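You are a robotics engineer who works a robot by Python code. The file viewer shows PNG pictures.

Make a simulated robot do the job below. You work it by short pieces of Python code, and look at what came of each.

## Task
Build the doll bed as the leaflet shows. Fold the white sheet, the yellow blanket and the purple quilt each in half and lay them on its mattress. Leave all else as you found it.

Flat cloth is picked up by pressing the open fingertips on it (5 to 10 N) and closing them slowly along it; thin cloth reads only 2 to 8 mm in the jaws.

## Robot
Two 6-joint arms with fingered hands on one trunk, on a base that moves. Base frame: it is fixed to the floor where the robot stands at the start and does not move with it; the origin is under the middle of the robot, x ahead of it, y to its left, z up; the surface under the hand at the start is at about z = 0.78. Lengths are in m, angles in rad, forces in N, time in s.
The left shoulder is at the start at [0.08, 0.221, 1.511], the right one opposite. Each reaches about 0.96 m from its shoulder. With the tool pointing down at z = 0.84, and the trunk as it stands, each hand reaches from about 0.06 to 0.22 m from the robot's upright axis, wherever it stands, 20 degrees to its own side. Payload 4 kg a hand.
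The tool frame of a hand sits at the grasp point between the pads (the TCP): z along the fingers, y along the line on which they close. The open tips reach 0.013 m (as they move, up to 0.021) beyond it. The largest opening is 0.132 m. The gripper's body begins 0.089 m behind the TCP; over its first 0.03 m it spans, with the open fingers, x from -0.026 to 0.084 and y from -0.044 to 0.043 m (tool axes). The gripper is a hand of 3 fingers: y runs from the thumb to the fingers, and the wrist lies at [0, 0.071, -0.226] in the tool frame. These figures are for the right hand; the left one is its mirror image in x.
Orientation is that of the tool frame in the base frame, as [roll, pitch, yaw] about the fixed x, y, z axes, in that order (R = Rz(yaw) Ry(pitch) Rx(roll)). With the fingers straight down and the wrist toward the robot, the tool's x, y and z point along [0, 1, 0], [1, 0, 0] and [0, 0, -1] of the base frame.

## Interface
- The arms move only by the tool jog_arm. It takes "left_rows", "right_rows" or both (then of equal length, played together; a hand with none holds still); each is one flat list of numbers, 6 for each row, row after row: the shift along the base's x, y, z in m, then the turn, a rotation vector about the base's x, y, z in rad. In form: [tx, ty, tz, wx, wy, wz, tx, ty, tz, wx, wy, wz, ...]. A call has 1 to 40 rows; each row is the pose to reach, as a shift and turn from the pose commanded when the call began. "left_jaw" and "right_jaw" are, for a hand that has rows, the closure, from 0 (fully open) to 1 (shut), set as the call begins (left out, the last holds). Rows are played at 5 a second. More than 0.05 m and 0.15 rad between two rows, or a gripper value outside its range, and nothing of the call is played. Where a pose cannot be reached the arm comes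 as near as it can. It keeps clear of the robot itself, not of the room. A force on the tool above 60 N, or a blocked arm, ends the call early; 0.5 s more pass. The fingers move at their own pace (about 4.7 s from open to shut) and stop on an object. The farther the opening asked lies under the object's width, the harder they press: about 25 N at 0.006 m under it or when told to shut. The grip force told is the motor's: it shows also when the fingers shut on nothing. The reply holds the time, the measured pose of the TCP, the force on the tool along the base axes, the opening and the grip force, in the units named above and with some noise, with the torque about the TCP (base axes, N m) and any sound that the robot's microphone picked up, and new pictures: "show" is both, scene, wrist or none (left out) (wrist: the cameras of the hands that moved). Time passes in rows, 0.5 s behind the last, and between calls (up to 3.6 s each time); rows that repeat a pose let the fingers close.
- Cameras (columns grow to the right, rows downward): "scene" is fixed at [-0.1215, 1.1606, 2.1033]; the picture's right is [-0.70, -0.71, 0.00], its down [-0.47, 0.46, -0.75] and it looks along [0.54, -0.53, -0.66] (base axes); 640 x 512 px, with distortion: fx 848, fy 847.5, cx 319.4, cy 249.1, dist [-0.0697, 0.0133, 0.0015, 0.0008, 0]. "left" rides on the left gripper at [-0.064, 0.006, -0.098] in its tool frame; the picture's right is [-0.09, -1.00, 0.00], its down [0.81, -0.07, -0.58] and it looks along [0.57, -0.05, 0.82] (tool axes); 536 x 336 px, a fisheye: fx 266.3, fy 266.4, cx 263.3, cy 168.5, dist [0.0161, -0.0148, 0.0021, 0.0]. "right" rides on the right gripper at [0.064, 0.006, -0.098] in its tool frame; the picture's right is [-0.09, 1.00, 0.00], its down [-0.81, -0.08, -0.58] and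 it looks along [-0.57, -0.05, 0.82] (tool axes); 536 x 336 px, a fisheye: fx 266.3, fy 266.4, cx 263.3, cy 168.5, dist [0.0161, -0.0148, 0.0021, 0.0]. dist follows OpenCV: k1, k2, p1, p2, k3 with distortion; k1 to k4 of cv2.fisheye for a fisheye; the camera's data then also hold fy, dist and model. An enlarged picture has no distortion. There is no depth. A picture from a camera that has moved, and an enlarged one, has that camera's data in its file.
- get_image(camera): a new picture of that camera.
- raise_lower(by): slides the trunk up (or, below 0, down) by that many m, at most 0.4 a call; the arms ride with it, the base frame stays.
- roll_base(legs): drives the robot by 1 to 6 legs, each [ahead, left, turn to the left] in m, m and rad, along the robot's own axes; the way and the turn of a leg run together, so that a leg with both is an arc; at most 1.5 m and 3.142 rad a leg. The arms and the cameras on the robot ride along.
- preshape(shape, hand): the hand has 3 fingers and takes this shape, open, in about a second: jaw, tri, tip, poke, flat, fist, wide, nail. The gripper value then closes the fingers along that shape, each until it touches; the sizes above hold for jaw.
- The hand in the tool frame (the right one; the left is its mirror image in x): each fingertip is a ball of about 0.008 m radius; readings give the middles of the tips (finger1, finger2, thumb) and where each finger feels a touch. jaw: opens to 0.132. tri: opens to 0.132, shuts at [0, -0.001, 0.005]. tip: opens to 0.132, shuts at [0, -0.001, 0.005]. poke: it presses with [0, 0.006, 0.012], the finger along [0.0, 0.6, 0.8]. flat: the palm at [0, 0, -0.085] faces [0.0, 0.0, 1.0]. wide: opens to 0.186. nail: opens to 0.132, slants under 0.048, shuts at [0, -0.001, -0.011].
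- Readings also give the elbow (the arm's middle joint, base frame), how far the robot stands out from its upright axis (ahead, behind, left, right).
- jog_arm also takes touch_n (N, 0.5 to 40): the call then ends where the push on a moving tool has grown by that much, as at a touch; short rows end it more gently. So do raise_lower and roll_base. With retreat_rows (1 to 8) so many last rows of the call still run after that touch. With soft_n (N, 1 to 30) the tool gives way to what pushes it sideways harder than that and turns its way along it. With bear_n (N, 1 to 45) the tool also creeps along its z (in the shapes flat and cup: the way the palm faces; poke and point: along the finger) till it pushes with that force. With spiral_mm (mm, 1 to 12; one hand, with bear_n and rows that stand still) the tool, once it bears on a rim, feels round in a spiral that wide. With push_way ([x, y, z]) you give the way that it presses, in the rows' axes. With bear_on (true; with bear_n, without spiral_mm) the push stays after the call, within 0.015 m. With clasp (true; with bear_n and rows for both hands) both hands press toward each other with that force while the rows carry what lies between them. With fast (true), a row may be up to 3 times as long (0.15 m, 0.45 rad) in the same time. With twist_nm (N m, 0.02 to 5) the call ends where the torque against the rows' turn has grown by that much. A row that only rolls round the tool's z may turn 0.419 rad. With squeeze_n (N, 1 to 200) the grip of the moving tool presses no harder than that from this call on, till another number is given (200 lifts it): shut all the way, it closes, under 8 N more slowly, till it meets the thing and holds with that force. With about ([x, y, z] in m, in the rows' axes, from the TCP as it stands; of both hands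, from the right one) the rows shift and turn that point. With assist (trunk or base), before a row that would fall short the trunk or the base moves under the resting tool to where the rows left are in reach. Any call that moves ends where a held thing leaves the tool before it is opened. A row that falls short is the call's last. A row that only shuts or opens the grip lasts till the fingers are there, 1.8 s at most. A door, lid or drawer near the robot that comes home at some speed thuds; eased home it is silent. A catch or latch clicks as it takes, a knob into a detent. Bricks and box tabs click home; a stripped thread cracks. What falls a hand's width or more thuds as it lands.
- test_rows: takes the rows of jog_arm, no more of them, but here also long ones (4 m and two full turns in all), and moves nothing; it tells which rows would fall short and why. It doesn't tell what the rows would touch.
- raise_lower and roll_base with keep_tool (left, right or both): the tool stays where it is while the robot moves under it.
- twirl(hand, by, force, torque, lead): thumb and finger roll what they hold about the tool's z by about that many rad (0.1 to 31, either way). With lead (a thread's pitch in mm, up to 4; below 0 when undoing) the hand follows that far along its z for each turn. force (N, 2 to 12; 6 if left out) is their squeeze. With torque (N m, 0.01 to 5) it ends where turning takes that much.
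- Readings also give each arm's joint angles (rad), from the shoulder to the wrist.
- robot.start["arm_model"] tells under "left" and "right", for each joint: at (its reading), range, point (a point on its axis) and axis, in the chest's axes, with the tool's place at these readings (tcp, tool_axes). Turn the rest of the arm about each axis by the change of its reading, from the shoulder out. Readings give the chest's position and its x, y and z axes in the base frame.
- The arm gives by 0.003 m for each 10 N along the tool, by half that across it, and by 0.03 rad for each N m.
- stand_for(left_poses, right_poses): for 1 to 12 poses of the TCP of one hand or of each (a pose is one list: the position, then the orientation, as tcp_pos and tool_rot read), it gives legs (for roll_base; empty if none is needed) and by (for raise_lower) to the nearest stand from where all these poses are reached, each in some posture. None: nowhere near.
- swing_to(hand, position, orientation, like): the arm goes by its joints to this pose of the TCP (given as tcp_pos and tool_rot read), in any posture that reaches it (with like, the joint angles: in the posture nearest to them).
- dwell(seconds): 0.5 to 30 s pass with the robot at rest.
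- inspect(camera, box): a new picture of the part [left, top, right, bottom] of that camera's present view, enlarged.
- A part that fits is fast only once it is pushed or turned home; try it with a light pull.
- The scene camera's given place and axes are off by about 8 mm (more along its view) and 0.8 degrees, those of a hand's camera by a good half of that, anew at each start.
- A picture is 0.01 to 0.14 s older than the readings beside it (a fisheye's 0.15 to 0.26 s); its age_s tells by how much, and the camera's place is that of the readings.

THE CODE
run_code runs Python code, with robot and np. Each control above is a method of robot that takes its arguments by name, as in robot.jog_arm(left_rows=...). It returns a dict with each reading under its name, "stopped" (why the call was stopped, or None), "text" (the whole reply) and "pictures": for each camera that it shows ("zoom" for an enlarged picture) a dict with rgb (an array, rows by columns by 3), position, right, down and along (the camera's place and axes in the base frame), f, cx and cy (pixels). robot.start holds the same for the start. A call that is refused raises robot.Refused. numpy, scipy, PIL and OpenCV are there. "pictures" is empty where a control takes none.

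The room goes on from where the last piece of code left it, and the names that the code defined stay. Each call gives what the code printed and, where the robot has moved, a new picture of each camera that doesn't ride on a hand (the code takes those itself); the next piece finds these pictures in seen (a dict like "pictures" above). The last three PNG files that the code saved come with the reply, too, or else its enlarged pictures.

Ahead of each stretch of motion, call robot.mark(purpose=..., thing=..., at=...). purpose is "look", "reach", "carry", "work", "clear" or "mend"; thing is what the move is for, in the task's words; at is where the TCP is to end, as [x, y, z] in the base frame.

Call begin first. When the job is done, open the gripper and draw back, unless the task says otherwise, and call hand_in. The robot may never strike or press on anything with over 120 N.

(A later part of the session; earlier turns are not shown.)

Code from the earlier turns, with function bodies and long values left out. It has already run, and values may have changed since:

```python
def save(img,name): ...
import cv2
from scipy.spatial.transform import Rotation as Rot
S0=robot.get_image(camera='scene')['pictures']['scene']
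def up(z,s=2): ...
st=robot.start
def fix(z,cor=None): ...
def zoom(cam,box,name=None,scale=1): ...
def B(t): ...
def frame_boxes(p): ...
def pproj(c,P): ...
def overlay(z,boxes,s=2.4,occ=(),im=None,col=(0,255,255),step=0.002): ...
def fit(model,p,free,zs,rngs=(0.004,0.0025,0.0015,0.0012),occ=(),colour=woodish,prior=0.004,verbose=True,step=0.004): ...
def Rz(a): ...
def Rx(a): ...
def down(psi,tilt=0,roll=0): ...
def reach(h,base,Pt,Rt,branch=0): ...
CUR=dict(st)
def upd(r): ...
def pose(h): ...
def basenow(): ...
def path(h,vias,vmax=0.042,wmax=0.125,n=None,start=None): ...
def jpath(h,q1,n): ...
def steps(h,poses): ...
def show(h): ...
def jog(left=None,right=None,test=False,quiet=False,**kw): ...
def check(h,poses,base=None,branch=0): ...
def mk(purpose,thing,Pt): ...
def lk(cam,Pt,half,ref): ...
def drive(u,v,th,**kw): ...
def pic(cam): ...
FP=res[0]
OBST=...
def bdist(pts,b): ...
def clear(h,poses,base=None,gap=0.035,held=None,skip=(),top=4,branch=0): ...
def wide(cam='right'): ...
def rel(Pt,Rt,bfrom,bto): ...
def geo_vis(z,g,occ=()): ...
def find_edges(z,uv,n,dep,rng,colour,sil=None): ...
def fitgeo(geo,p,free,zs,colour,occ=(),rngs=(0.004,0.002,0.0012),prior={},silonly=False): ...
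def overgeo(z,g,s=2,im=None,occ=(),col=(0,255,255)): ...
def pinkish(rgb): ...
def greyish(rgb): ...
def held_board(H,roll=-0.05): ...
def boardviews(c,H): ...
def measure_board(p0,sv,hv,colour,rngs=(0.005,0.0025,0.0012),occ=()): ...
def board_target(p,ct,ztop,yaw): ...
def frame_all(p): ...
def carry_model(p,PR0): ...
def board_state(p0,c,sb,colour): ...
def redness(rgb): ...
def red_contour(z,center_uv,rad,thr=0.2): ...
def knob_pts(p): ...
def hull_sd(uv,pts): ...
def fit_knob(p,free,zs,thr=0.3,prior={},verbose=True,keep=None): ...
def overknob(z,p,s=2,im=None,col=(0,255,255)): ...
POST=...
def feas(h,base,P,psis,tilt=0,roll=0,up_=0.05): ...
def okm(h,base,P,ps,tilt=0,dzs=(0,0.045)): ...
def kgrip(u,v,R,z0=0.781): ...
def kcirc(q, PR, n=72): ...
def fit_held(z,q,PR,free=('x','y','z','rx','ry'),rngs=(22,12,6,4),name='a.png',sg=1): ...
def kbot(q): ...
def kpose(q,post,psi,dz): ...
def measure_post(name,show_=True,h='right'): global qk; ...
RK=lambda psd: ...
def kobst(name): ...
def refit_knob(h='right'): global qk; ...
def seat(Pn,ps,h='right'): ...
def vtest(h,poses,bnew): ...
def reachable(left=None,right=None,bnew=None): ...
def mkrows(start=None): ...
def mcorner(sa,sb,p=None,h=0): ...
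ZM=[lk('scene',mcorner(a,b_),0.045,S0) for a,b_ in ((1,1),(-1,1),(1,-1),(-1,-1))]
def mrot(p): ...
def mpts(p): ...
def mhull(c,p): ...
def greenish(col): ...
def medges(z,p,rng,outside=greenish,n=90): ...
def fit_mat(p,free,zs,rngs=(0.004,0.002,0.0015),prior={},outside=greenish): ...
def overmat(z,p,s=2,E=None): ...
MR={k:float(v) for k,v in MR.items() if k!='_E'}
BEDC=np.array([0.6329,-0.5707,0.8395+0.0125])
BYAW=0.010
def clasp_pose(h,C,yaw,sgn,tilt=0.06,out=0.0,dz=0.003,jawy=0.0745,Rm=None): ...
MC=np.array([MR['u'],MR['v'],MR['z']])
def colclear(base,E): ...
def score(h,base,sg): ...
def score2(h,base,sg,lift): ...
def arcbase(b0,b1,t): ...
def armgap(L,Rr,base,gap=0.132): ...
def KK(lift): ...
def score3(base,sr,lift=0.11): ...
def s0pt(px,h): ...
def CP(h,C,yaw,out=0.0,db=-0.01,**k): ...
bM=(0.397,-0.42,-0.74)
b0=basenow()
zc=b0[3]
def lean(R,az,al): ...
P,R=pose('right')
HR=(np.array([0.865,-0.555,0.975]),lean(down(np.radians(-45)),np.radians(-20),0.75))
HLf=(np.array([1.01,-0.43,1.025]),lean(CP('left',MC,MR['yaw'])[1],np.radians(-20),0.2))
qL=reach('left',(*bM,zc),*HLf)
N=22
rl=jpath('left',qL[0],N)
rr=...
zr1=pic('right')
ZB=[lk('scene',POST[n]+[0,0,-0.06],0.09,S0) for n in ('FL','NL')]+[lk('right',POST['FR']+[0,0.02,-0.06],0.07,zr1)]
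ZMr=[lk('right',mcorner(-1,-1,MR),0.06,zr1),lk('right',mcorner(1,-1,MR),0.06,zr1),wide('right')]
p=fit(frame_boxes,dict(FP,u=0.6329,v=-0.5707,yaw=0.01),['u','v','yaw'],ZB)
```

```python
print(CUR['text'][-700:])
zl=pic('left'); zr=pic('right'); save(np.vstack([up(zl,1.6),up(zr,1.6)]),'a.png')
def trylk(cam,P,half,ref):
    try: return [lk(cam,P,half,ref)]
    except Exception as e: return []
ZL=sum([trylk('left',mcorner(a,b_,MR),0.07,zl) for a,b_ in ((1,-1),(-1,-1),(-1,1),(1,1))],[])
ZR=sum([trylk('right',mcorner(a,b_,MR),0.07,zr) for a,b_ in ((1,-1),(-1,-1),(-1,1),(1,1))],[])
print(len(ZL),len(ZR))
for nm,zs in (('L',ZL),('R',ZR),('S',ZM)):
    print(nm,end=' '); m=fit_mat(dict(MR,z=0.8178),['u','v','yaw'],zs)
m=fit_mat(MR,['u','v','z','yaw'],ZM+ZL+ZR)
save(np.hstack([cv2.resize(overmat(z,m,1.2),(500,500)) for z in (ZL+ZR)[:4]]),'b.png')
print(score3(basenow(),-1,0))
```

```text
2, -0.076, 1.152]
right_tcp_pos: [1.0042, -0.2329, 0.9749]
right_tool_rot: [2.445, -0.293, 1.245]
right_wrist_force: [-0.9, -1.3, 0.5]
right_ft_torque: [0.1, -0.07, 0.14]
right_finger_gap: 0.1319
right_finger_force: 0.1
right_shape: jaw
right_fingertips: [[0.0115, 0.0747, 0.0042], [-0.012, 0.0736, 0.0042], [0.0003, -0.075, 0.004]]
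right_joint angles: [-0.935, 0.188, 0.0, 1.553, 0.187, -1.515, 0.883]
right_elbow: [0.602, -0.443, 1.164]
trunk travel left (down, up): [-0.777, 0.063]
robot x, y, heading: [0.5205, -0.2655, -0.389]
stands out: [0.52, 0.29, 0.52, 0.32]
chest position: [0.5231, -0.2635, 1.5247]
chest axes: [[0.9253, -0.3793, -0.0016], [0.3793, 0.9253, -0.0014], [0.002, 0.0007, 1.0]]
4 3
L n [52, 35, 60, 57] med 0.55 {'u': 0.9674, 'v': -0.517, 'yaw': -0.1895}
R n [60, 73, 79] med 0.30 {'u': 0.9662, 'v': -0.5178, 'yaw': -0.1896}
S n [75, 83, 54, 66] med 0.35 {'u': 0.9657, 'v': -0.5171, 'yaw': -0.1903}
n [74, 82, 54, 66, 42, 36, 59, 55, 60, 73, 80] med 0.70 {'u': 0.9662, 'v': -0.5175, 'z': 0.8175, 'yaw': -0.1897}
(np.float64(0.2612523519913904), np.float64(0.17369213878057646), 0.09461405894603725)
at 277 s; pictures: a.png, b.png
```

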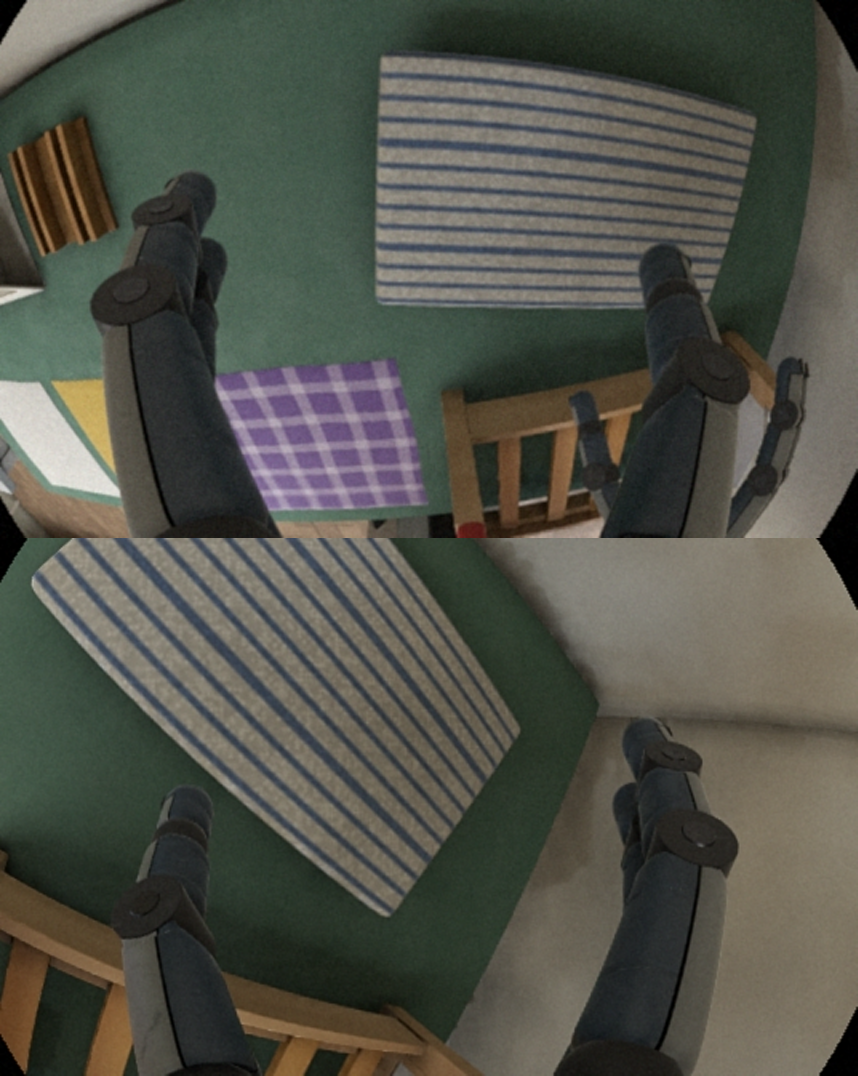

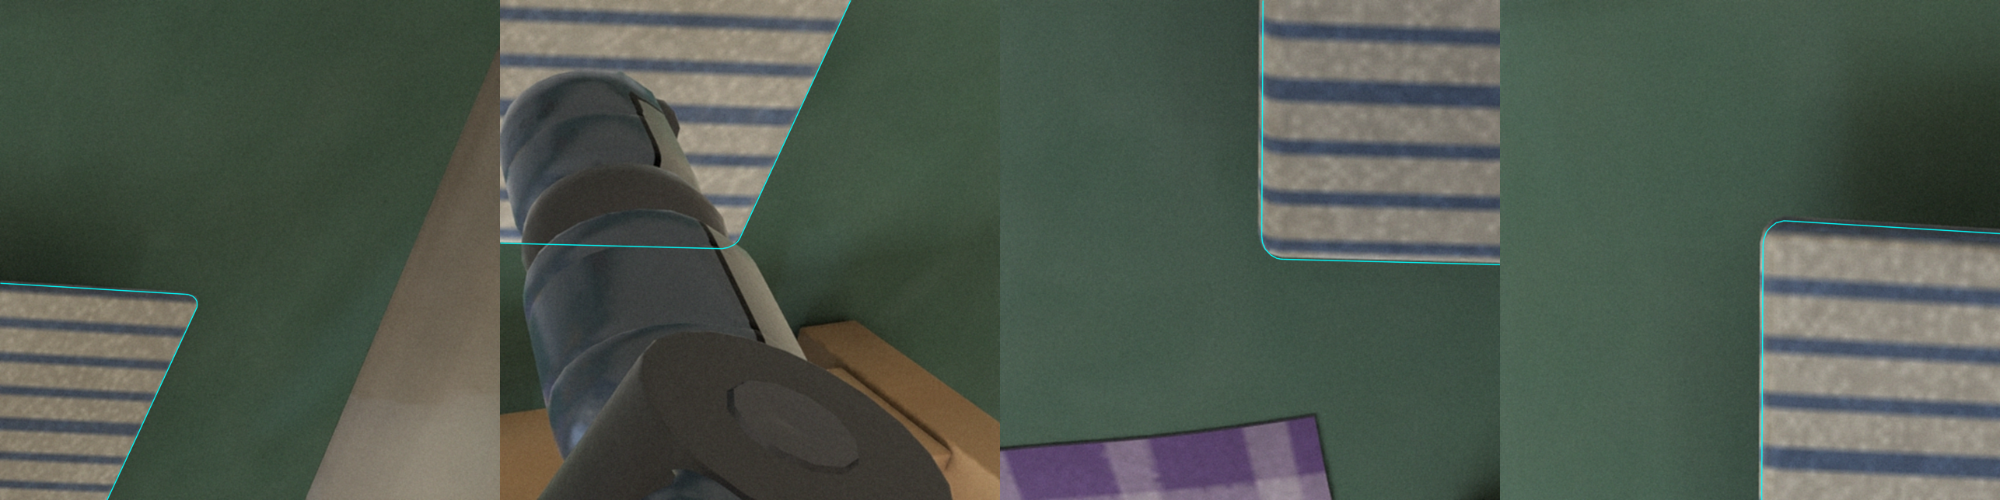

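```python
MR.update(u=0.9663,v=-0.5174,z=0.8178,yaw=-0.190); MC=np.array([MR['u'],MR['v'],MR['z']])
OBST['mattress']=(MC.copy(),np.array([0.1,0.165,0.0125]),Rz(MR['yaw']))
def vias(h):
    return [CP(h,MC+[0,0,0.06],MR['yaw'],out=0.009 if h=='left' else 0.014),CP(h,MC+[0,0,0.025],MR['yaw'],out=0.007),CP(h,MC,MR['yaw'],out=0.0065)]
N=14
rl=path('left',vias('left'),n=N); rr=path('right',vias('right'),n=N)
steps('left',rl); steps('right',rr)
ok=check('left',rl) and check('right',rr) and reachable(rl,rr)
clear('left',rl,gap=0.132); clear('right',rr,gap=0.132); print('gap',min(armgap(a,c,basenow()) for a,c in zip(rl,rr)))
assert ok
mk('reach','mattress',rr[-1][0])
jog(left=rl,right=rr)
zl=pic('left'); zr=pic('right'); save(np.vstack([up(zl,1.6),up(zr,1.6)]),'a.png')
zz=lk('scene',MC,0.22,S0); save(up(zz,2),'b.png')
```

```text
left rows 14 min margin 0.17 min elbow z 1.15
right rows 14 min margin 0.47 min elbow z 1.16
  clear: [('mattress', 'finger', 0.006, 13), ('wall', 'cam', 0.009, 10), ('wall', 'wrist', 0.02, 10), ('wall', 'fore', 0.029, 10)]
  clear: [('mattress', 'finger', 0.006, 13), ('railF', 'finger', 0.05, 11), ('postFL', 'finger', 0.056, 4), ('mattress', 'cam', 0.078, 13)]
gap 0.07297774017935443
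left joints allow a turn about the tool's z of: [0.175, -1.222] | right joints allow a turn about the tool's z of: [0.873, -0.873]
left t=281.7 P [ 1.0819 -0.5519  0.8255] psi 1.2973 roll/tilt [0.0016 0.035 ] F [ 0.2 -0.3  1.2] M [0.09 0.   0.02] gap 0.1319 grip 0.0
right t=281.7 P [ 0.8451 -0.5055  0.8249] psi -1.8400 roll/tilt [-0.0016  0.037 ] F [1.2 0.1 0.6] M [-0.02  0.2   0.03] gap 0.1319 grip 0.0
at 282 s; pictures: scene, a.png, b.png
```

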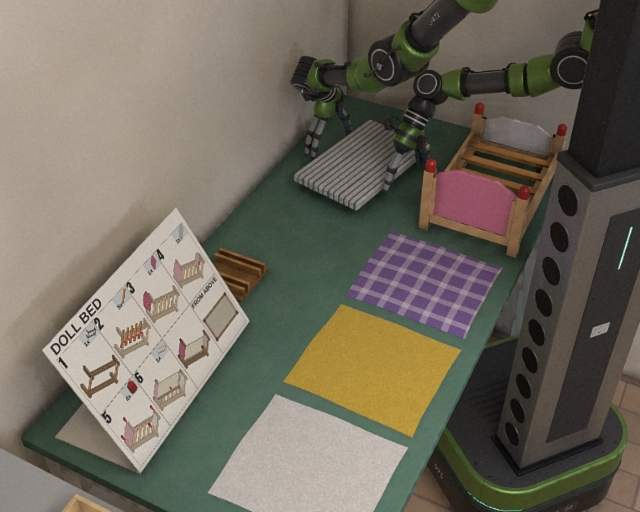

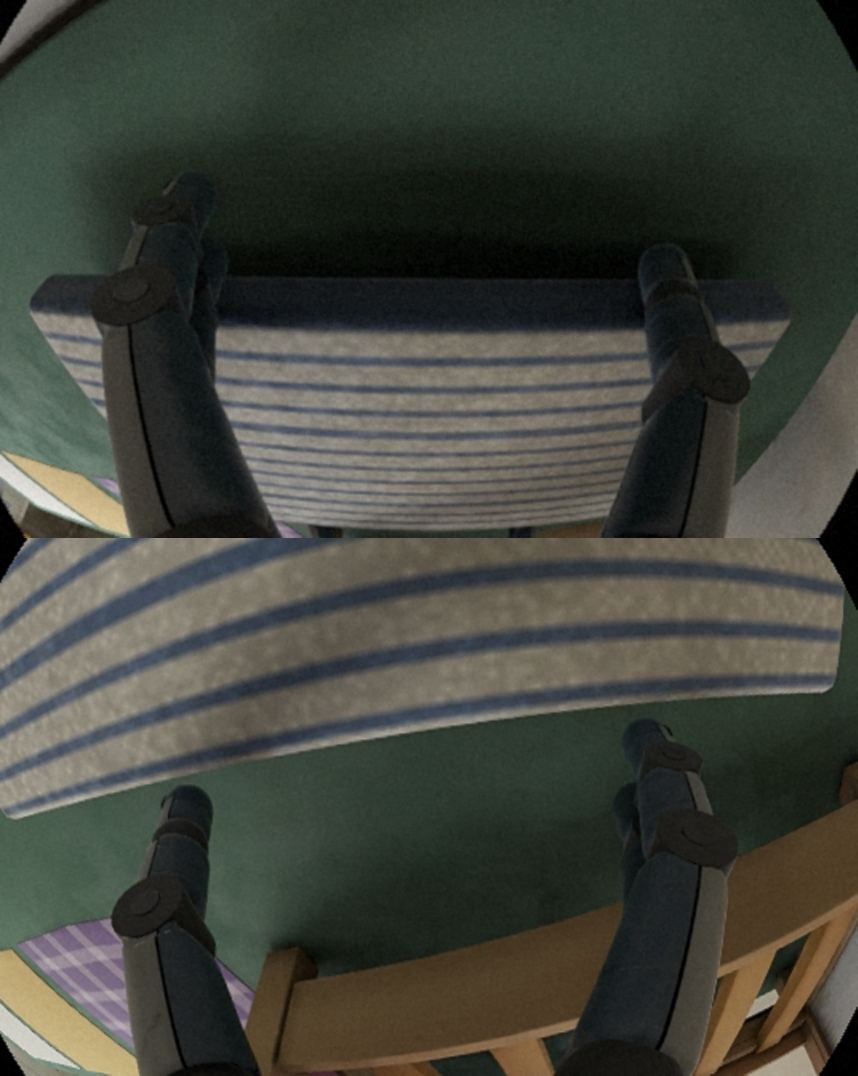

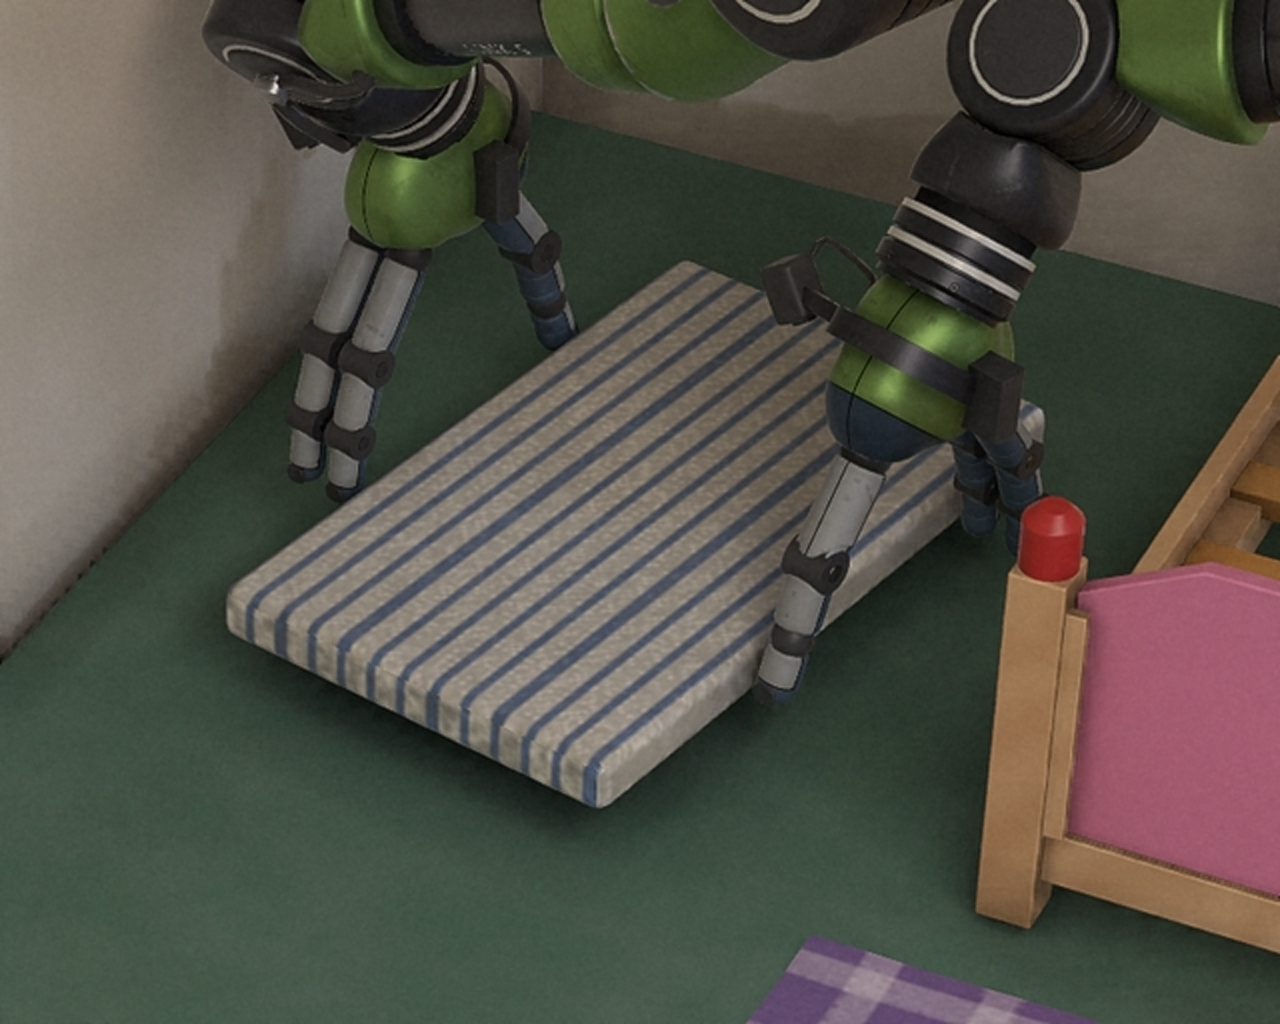

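```python
def mid_about():
    Pl,_=pose('left'); Pr,_=pose('right'); return [float(x) for x in B((Pl-Pr)/2)]
mk('reach','mattress',CP('right',MC,MR['yaw'])[0])
r=upd(robot.jog_arm(left_rows=[0.0]*6*7,right_rows=[0.0]*6*7,clasp=True,bear_n=10,about=mid_about()))
print(r['stopped']); print([l for l in r['text'].split('\n') if not any(l.startswith(k) for k in st)]); show('left'); show('right')
print(r['left_fingertips'],r['right_fingertips'])
for h in ('left','right'): print(h,np.round(pose(h)[0]-CP(h,MC,MR['yaw'])[0],4))
zl=pic('left'); zr=pic('right'); save(np.vstack([up(zl,1.6),up(zr,1.6)]),'a.png')
```

```text
None
['left_mean force: [4.23, -0.2, 0.51]', 'left_touch: [-, [0.0184, 0.0725, 0.0013], [0.0088, -0.0749, 0.0018]]', 'right_mean force: [-4.18, -0.12, 0.78]', 'right_touch: [[0.0197, 0.0726, 0.0011], -, [0.0081, -0.0748, 0.0003]]', "left joints allow a turn about the tool's z of: [0.349, -1.222]", "right joints allow a turn about the tool's z of: [0.873, -0.524]"]
left t=283.8 P [ 1.0683 -0.5499  0.8261] psi 1.2983 roll/tilt [0.0016 0.033 ] F [ 3.5 -2.2  0.1] M [0.19 0.03 0.08] gap 0.1316 grip 0.1
right t=283.8 P [ 0.8588 -0.5085  0.8239] psi -1.8390 roll/tilt [-0.0016  0.033 ] F [-3.3  1.8  0.2] M [-0.14 -0.06  0.02] gap 0.1298 grip 0.1
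[[-0.0125, 0.0738, 0.0045], [0.0117, 0.0738, 0.0056], [-0.0002, -0.0748, 0.0037]] [[0.0115, 0.0747, 0.0042], [-0.012, 0.0736, 0.0042], [0.0006, -0.0751, 0.0034]]
left [-0.0082 -0.0011  0.001 ]
right [ 0.0065 -0.0028 -0.0012]
at 284 s; pictures: scene, a.png
```

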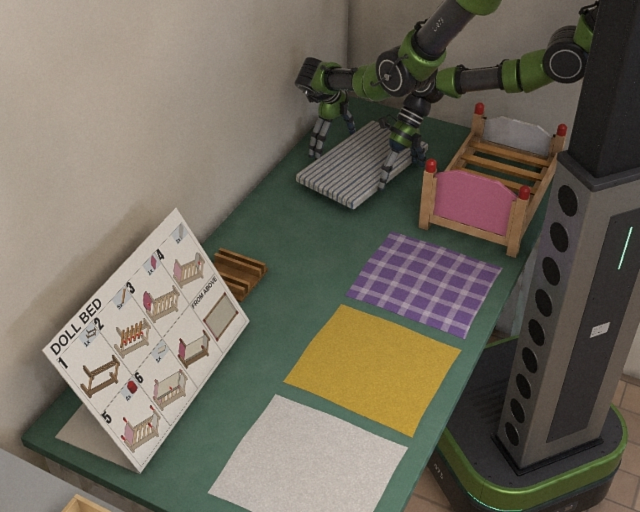

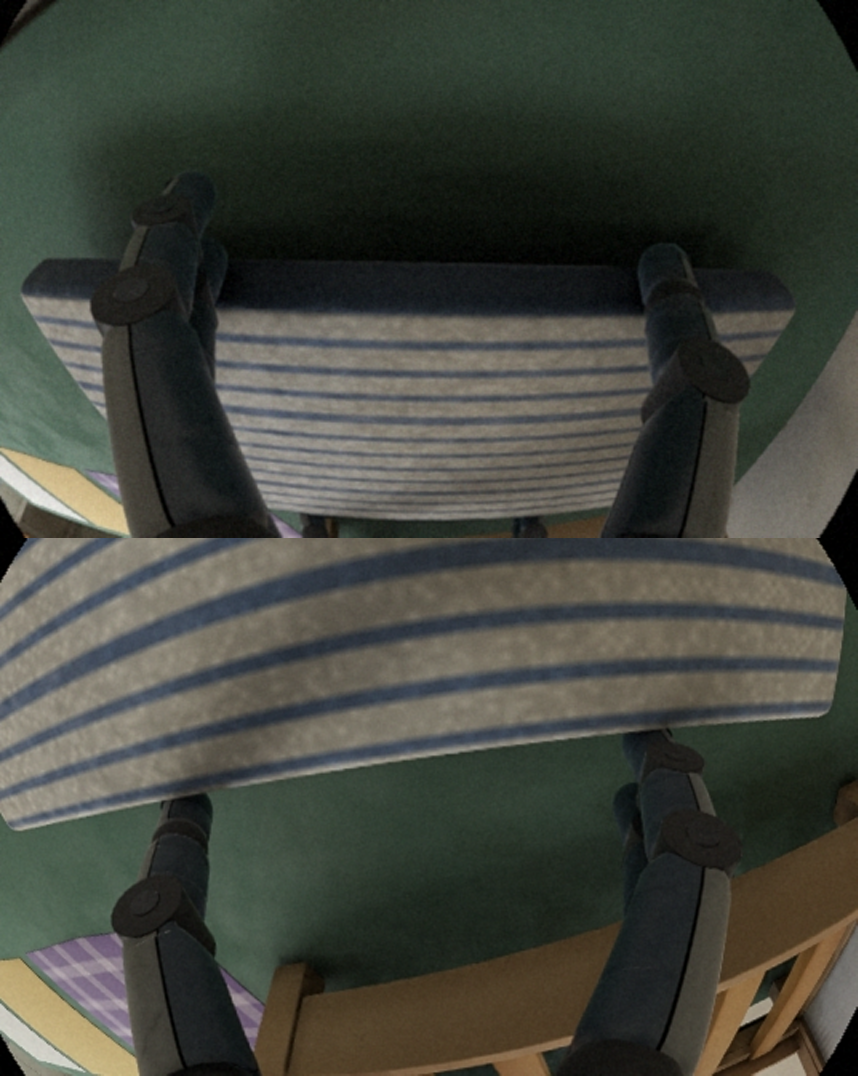

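```python
def mviews(p,cams=('scene','left','right')):
    out={}
    for cam in cams:
        ref=S0 if cam=='scene' else pic(cam); zs=[]
        for a,b_ in ((1,1),(-1,1),(1,-1),(-1,-1)):
            Pc=np.array([p['u'],p['v'],p['z']])+mrot(p)@[a*0.1,b_*0.165,0]
            zs+=trylk(cam,Pc,0.05,ref)
        out[cam]=zs
    return out
V=mviews(MR,('scene',))
m=fit_mat(dict(MR,yaw=-0.205,rx=0,ry=0),['u','v','yaw'],V['scene'],rngs=(0.008,0.004,0.002,0.0015))
m2=fit_mat(m,['u','v','yaw','W'],V['scene'])
zz=lk('scene',MC,0.2,S0); im=overmat(zz,m,2)
for h in ('left','right'):
    P,R=pose(h)
    for t in CUR[h+'_fingertips']:
        uv,d=pproj(fix(zz),B(P+R@np.array(t))[None]); cv2.circle(im,tuple(int(x) for x in (uv[0]+0.5)*2),int(2*0.008*zz['f']/d[0]),(255,255,0),1)
save(im,'a.png')
zlw=zoom('left',[10,100,526,336]); zrw=zoom('right',[10,0,526,236])
save(np.vstack([overmat(zlw,m,2),overmat(zrw,m,2)]),'b.png')
```

```text
n [32, 77, 11, 37] med 0.28 {'u': 0.972, 'v': -0.5186, 'yaw': -0.2003}
n [32, 77, 11, 37] med 0.26 {'u': 0.9721, 'v': -0.5186, 'yaw': -0.2002, 'W': 0.2002}
at 284 s; pictures: a.png
```

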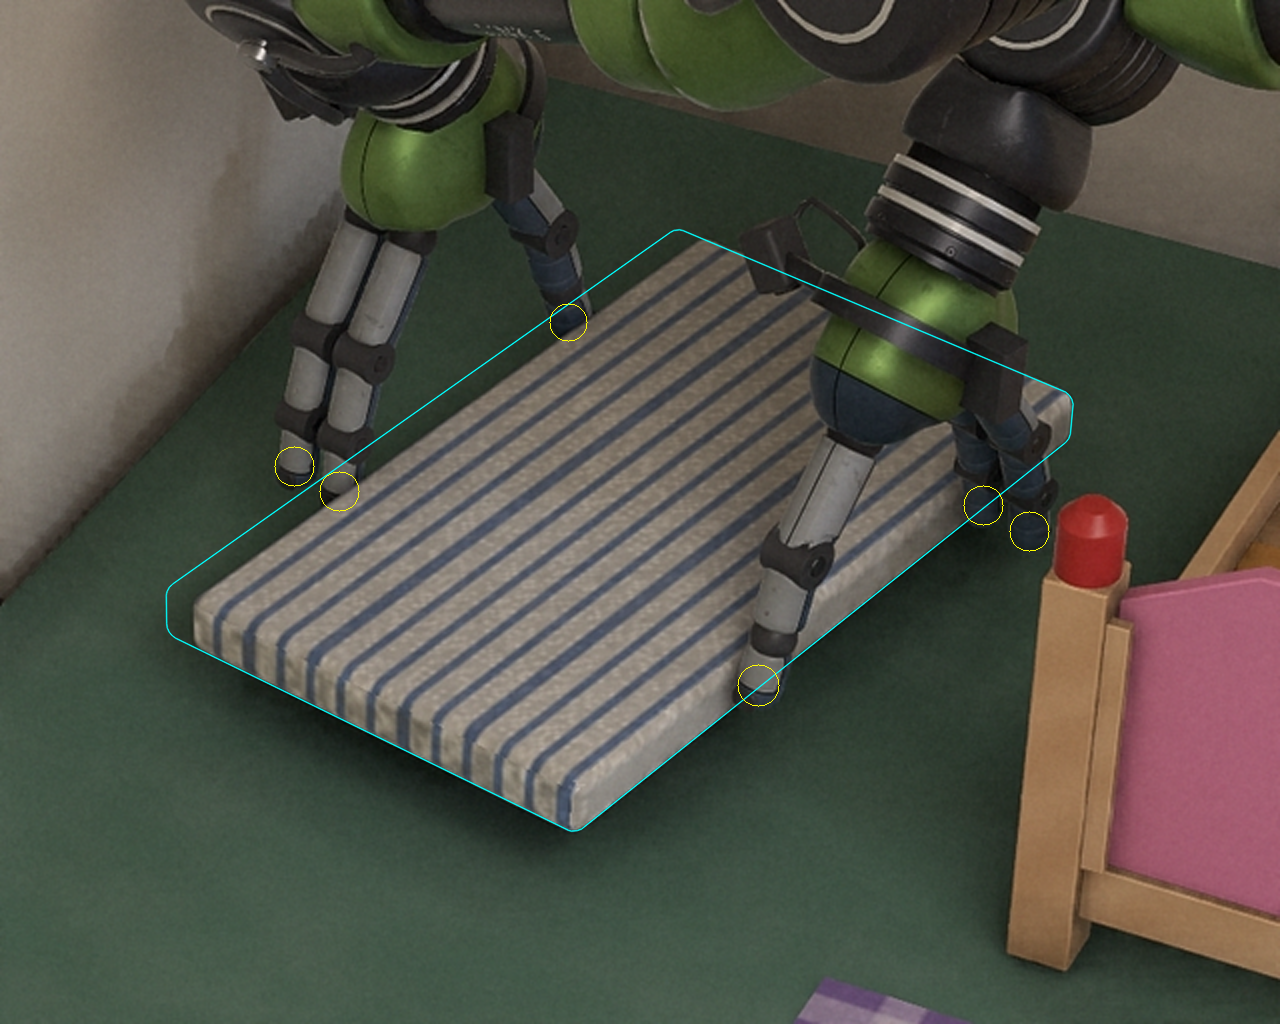

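```python
m=fit_mat(dict(MR,u=0.9655,W=0.186,yaw=-0.2,rx=0,ry=0),['u','v','yaw','W','L'],V['scene']+[zz],rngs=(0.006,0.004,0.002,0.0015))
m2=fit_mat(m,['u','v','yaw','W','L','H','z'],V['scene']+[zz])
save(overmat(zz,m,2),'a.png')
Vh=mviews(m,('left','right')); print({k:len(v) for k,v in Vh.items()})
save(np.hstack([cv2.resize(overmat(z,m,1.2),(480,480)) for z in (Vh['left']+Vh['right'])[:4]]),'b.png')
```

```text
n [72, 77, 38, 37, 108] med 0.28 {'u': 0.9656, 'v': -0.5174, 'yaw': -0.1997, 'W': 0.1868, 'L': 0.3301}
n [74, 77, 38, 40, 106] med 0.26 {'u': 0.9655, 'v': -0.5175, 'yaw': -0.2003, 'W': 0.1861, 'L': 0.3293, 'H': 0.026, 'z': 0.8178}
{'left': 4, 'right': 2}
at 284 s; pictures: a.png, b.png
```

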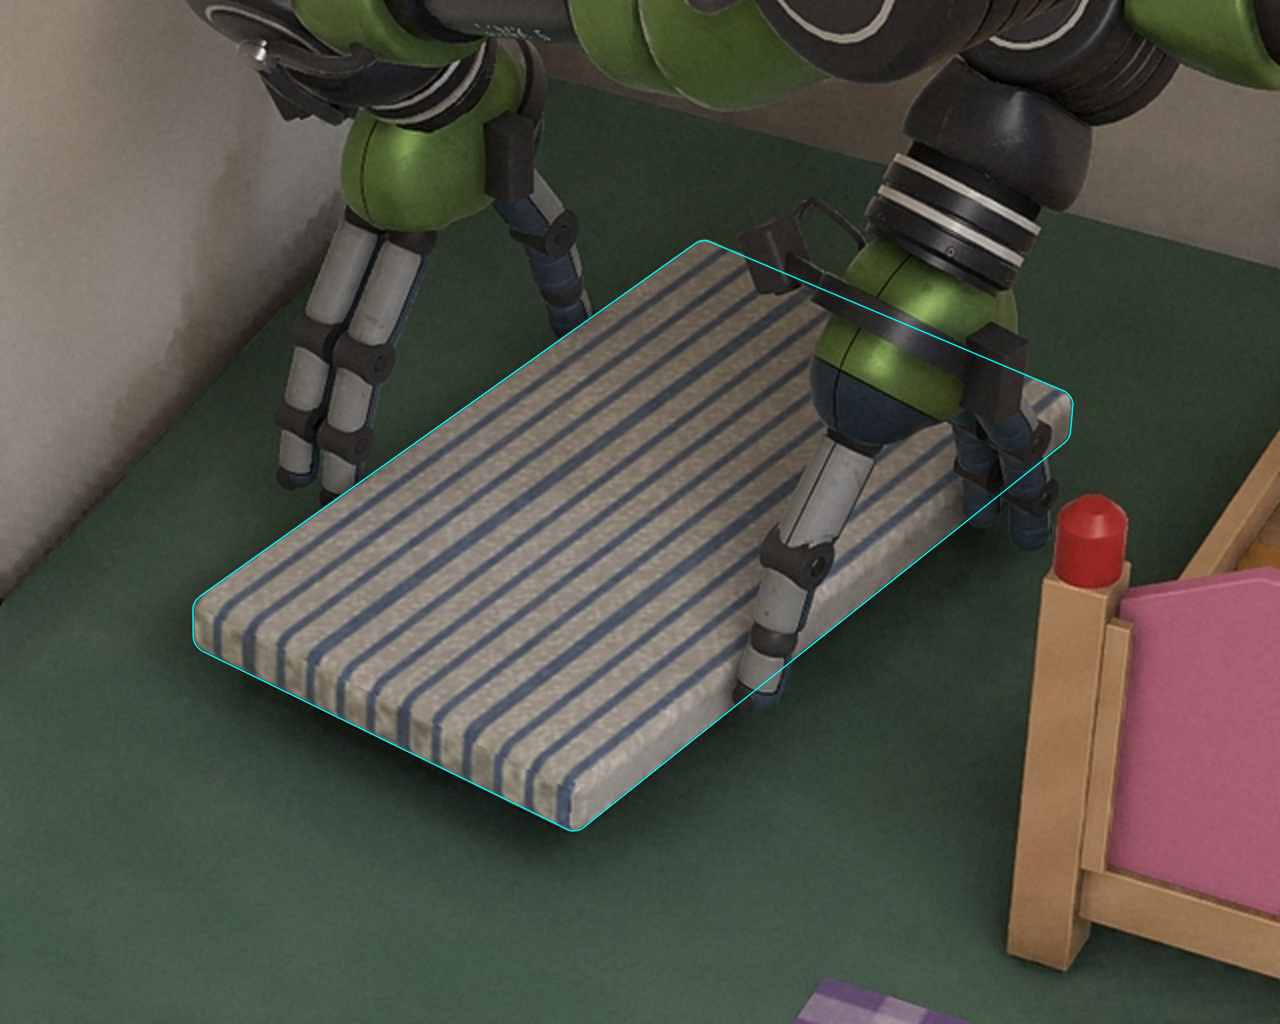

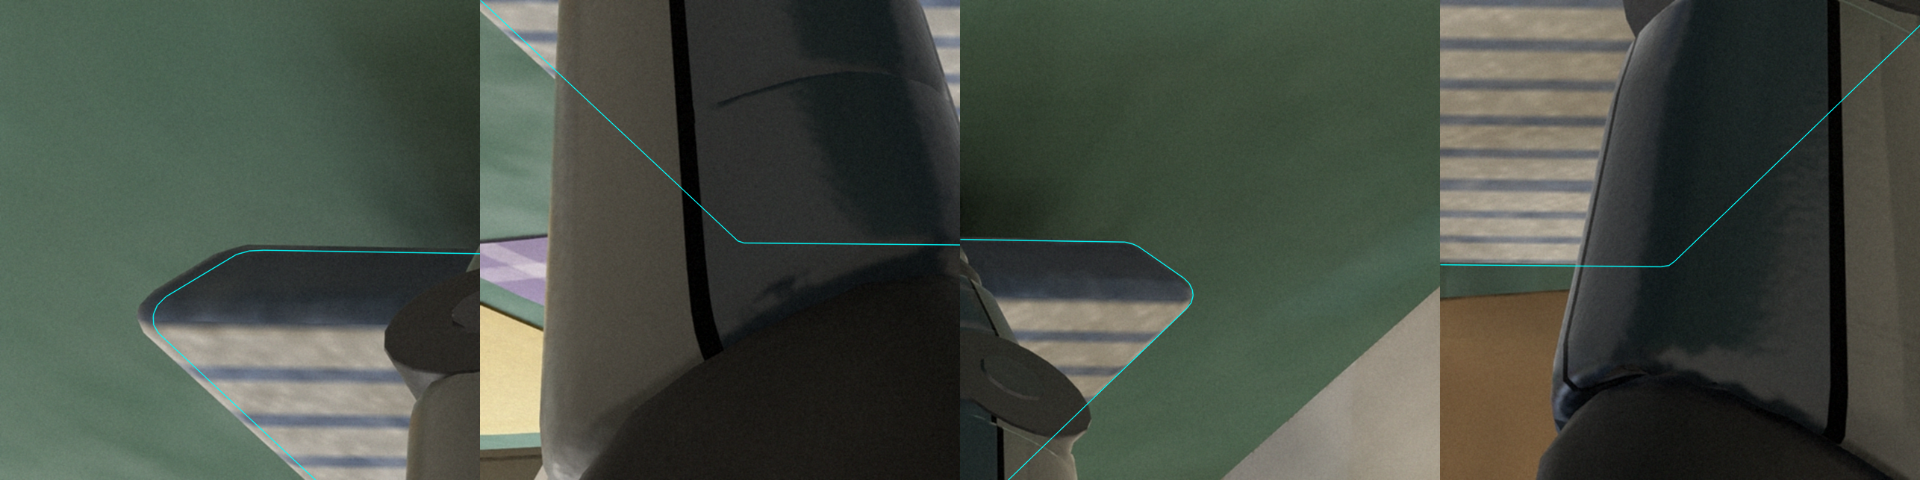

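```python
MH={k:float(v) for k,v in m.items() if k!='_E'}; MH.update(u=0.9656,v=-0.5172,yaw=-0.200,W=0.1867,L=0.33)
def mpose(p): return np.array([p['u'],p['v'],p['z']]),mrot(p)
def pair(p,vias,**k):
    C0,R0_=mpose(p); ms=path('right',vias,start=(C0,R0_),**k); out={}
    for h in ('left','right'):
        P,R=pose(h); out[h]=[(C+Rm@R0_.T@(P-C0),Rm@R0_.T@R) for C,Rm in ms]
    return out['left'],out['right'],ms
def setm(p,C,Rm):
    yaw,ry,rx=Rot.from_matrix(Rm).as_euler('ZYX'); return dict(p,u=C[0],v=C[1],z=C[2],yaw=yaw,ry=ry,rx=rx)
C0,Rm0=mpose(MH)
rl,rr,ms=pair(MH,[(C0+[-0.002,0,0.02],None),(C0+[-0.015,-0.003,0.06],None)],vmax=0.018)
assert check('left',rl) and check('right',rr) and reachable(rl,rr)
mk('carry','mattress',CP('right',BEDC,BYAW)[0])
jog(left=rl,right=rr)
MH=setm(MH,*ms[-1])
V=mviews(MH,('scene',)); zz=lk('scene',ms[-1][0],0.2,S0)
m=fit_mat(MH,['u','v','yaw','W','rx','ry'],V['scene']+[zz]); save(overmat(zz,MH,2),'a.png'); print({k:round(float(MH[k]),4) for k in('u','v','z','yaw')})
```

```text
left rows 6 min margin 0.38 min elbow z 1.19
right rows 6 min margin 0.46 min elbow z 1.18
left_touch: [-, -, [0.0083, -0.0746, 0.002]] | right_touch: [[0.0193, 0.0729, 0.0046], -, [0.0086, -0.0744, 0.003]] | left joints allow a turn about the tool's z of: [4.887, -1.222] | right joints allow a turn about the tool's z of: [0.873, -1.92]
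left t=285.5 P [ 1.0521 -0.5518  0.8852] psi 1.3002 roll/tilt [-0.0006  0.035 ] F [ 0.5 -0.4 -0.4] M [-0.03 -0.07  0.08] gap 0.1313 grip 0.0
right t=285.5 P [ 0.8447 -0.5115  0.8845] psi -1.8391 roll/tilt [-0.0036  0.037 ] F [ 0.1  1.3 -0.2] M [-0.12  0.16  0.04] gap 0.1319 grip 0.1
n [72, 35, 50, 34, 79] med 0.16 {'u': 0.9491, 'v': -0.5176, 'yaw': -0.1961, 'W': 0.1825, 'rx': -0.0065, 'ry': 0.0064}
{'u': 0.9506, 'v': -0.5202, 'z': 0.8778, 'yaw': -0.2}
at 286 s; pictures: scene, a.png
```

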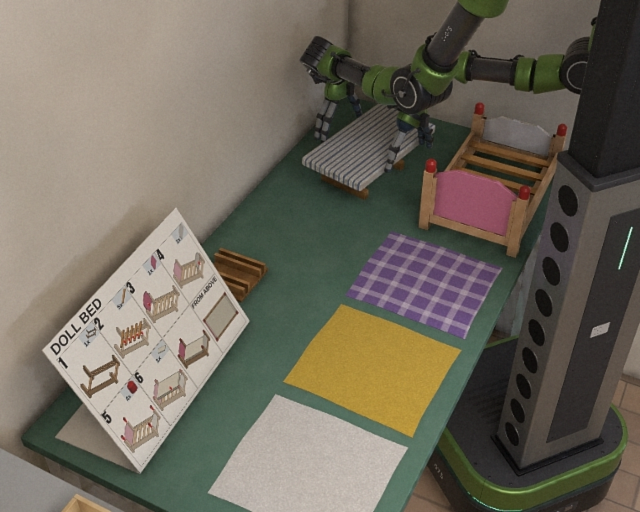

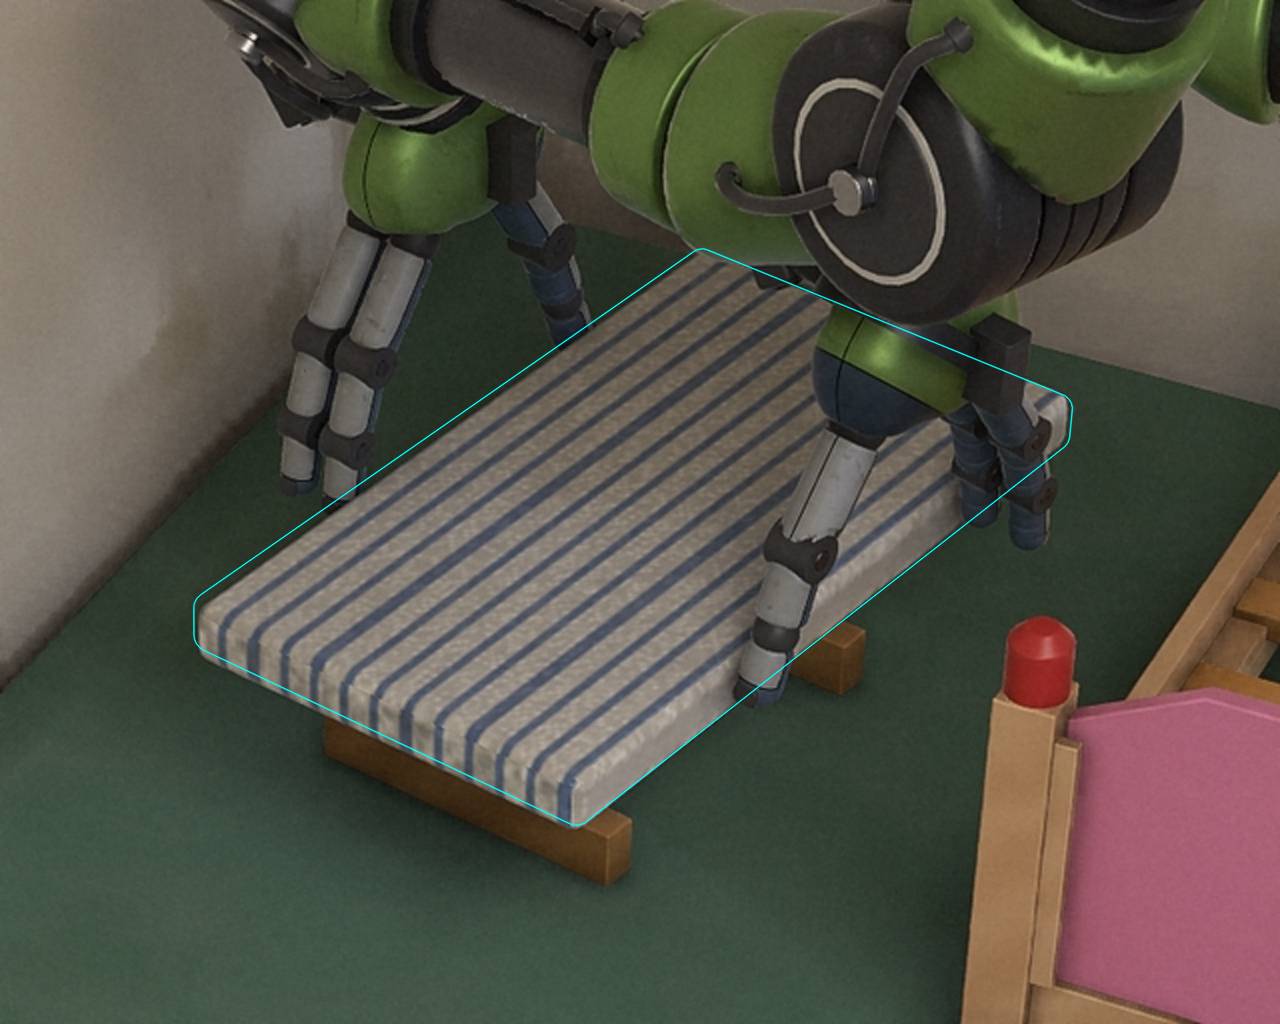

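```python
FPn=dict(FP,u=0.6322,v=-0.5712,yaw=0.009); BEDC=np.array([0.6322,-0.5712,0.852]); BYAW=0.009
MH.update(u=0.9495,v=-0.5197,z=0.876,yaw=-0.197,W=0.183)
def mclear(ms,W=0.19,skip=('mattress','table')):
    g=np.array([[a*W/2,b*0.165,c*0.0125] for a in np.linspace(-1,1,21) for b in np.linspace(-1,1,21) for c in (-1,1) if abs(a)==1 or abs(b)==1]); best={}
    for i,(C,Rm) in enumerate(ms):
        pts=C+g@Rm.T
        for n,b in OBST.items():
            if n in skip: continue
            d=bdist(pts,b).min()
            if n not in best or d<best[n][0]: best[n]=(round(float(d),3),i)
    print('  mattress clear',sorted(best.items(),key=lambda a:a[1])[:4])
def mrows(p,ms):
    C0,R0_=mpose(p); rows=[]
    for C,Rm in ms: rows+=list(B(C-C0))+list(B(Rot.from_matrix(Rm@R0_.T).as_rotvec()))
    return [float(x) for x in rows],[float(x) for x in B(C0-pose('right')[0])]
def mgo(p,ms,**kw):
    rows,ab=mrows(p,ms); r=upd(robot.jog_arm(left_rows=rows,right_rows=rows,about=ab,**kw))
    print(r['stopped'],[l for l in r['text'].split('\n') if not any(l.startswith(k) for k in st)]); show('left'); show('right')
    print('hand distance %.4f'%np.linalg.norm(pose('left')[0]-pose('right')[0]))
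rl,rr,ms=pair(MH,[(np.array([0.915,-0.562,0.93]),Rz(-0.08)),(np.array([0.85,-0.583,0.962]),Rz(BYAW)),(np.array([0.632,-0.582,0.963]),None)],vmax=0.034)
mclear(ms); clear('left',rl,gap=0.132,skip=('mattress',)); clear('right',rr,gap=0.132,skip=('mattress',))
assert check('left',rl) and check('right',rr) and reachable(rl,rr)
print('gap',min(armgap(a,c,basenow()) for a,c in zip(rl,rr)))
mgo(MH,ms,clasp=True,bear_n=3.5)
MH=setm(MH,*ms[-1])
zz=lk('scene',ms[-1][0]+[0,0,-0.03],0.22,S0); save(overmat(zz,MH,2),'a.png')
```

```text
mattress clear [('postFL', (0.013, 11)), ('postNL', (0.013, 12)), ('postFR', (0.019, 5)), ('postNR', (0.02, 12))]
  clear: [('wall', 'cam', 0.044, 0), ('wall', 'wrist', 0.055, 0), ('wall', 'fore', 0.064, 0), ('wall', 'palm', 0.068, 0)]
  clear: [('railF', 'finger', 0.058, 0), ('postFR', 'finger', 0.066, 5), ('postNR', 'finger', 0.069, 12), ('foot', 'finger', 0.085, 5)]
left rows 13 min margin 0.45 min elbow z 1.15
right rows 13 min margin 0.24 min elbow z 1.15
gap 0.0886038773849113
None ["left joints allow a turn about the tool's z of: [1.222, -0.349]", "right joints allow a turn about the tool's z of: [1.222, -0.349]"]
left t=288.7 P [ 0.7479 -0.5932  0.9735] psi 1.5032 roll/tilt [-0.0006  0.037 ] F [-0.5 -0.3  0.8] M [ 0.06 -0.1   0.03] gap 0.1319 grip 0.1
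right t=288.7 P [ 0.5171 -0.5963  0.9727] psi -1.6341 roll/tilt [-0.0036  0.037 ] F [ 1.  -0.   0.5] M [-0.01  0.17  0.03] gap 0.1305 grip 0.1
hand distance 0.2308
at 289 s; pictures: scene, a.png
```

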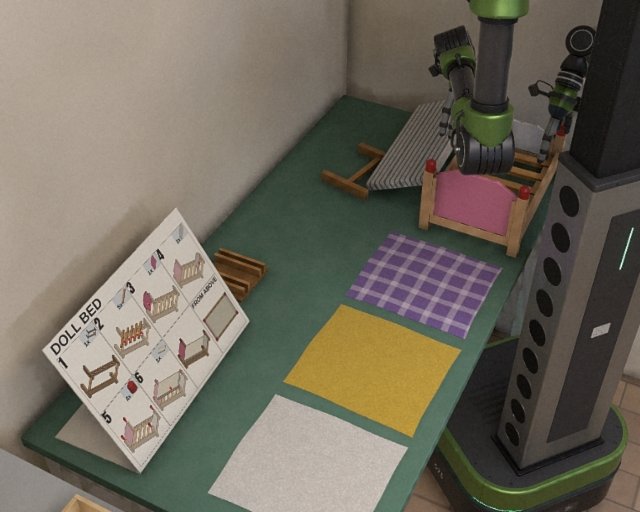

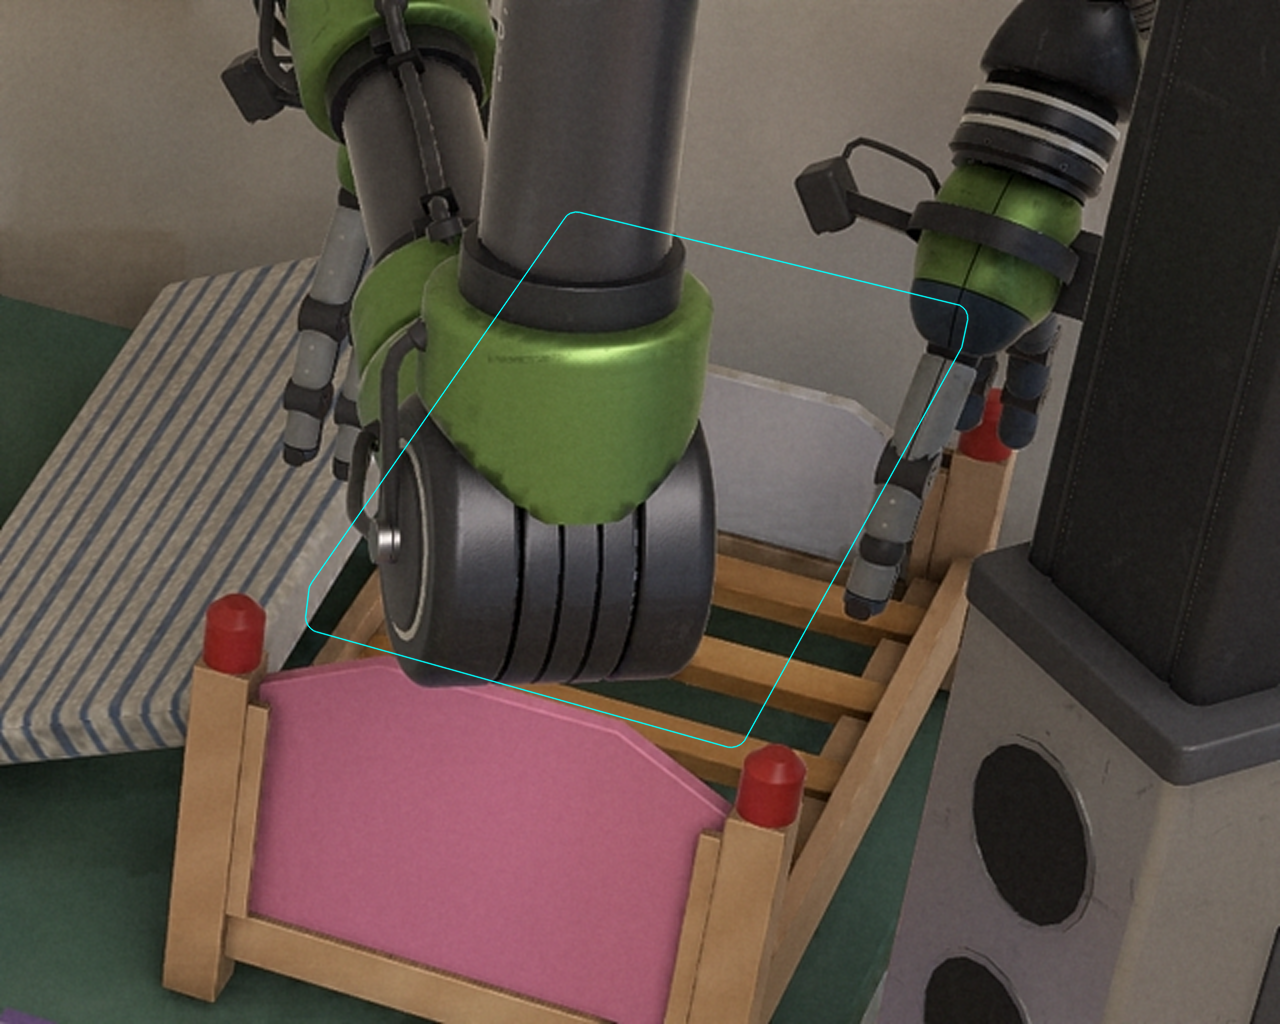

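```python
print(CUR['text'])
zl=pic('left'); zr=pic('right'); save(np.vstack([up(zl,1.8),up(zr,1.8)]),'a.png')
zz=lk('scene',[0.86,-0.56,0.83],0.25,S0); save(up(zz,2),'b.png')
```

```text
time_s: 288.7
left_tcp_pos: [0.8923, -0.3393, 0.9735]
left_tool_rot: [3.141, -0.037, -2.902]
left_wrist_force: [-0.4, -0.4, 0.8]
left_ft_torque: [0.09, -0.08, 0.03]
left_finger_gap: 0.1319
left_finger_force: 0.1
left_shape: jaw
left_fingertips: [[-0.0125, 0.0738, 0.0045], [0.0117, 0.0738, 0.0056], [-0.0001, -0.0752, 0.0038]]
left_joint angles: [-0.325, -0.286, 0.0, 2.098, 0.429, -1.257, 2.52]
left_elbow: [0.625, -0.045, 1.154]
right_tcp_pos: [0.6732, -0.412, 0.9727]
right_tool_rot: [3.138, -0.037, 0.244]
right_wrist_force: [1.0, 0.3, 0.5]
right_ft_torque: [-0.06, 0.16, 0.03]
right_finger_gap: 0.1305
right_finger_force: 0.1
right_shape: jaw
right_fingertips: [[0.012, 0.0751, 0.0054], [-0.012, 0.0736, 0.0042], [0.0005, -0.0749, 0.0041]]
right_joint angles: [-0.492, -0.574, 0.0, 2.283, 0.703, -1.737, 1.527]
right_elbow: [0.339, -0.517, 1.189]
left joints allow a turn about the tool's z of: [1.222, -0.349]
right joints allow a turn about the tool's z of: [1.222, -0.349]
trunk travel left (down, up): [-0.777, 0.063]
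robot x, y, heading: [0.5205, -0.2655, -0.389]
stands out: [0.45, 0.29, 0.31, 0.37]
chest position: [0.5208, -0.265, 1.5247]
chest axes: [[0.9253, -0.3793, -0.0006], [0.3793, 0.9253, 0.0001], [0.0005, -0.0003, 1.0]]
at 289 s; pictures: a.png, b.png
```

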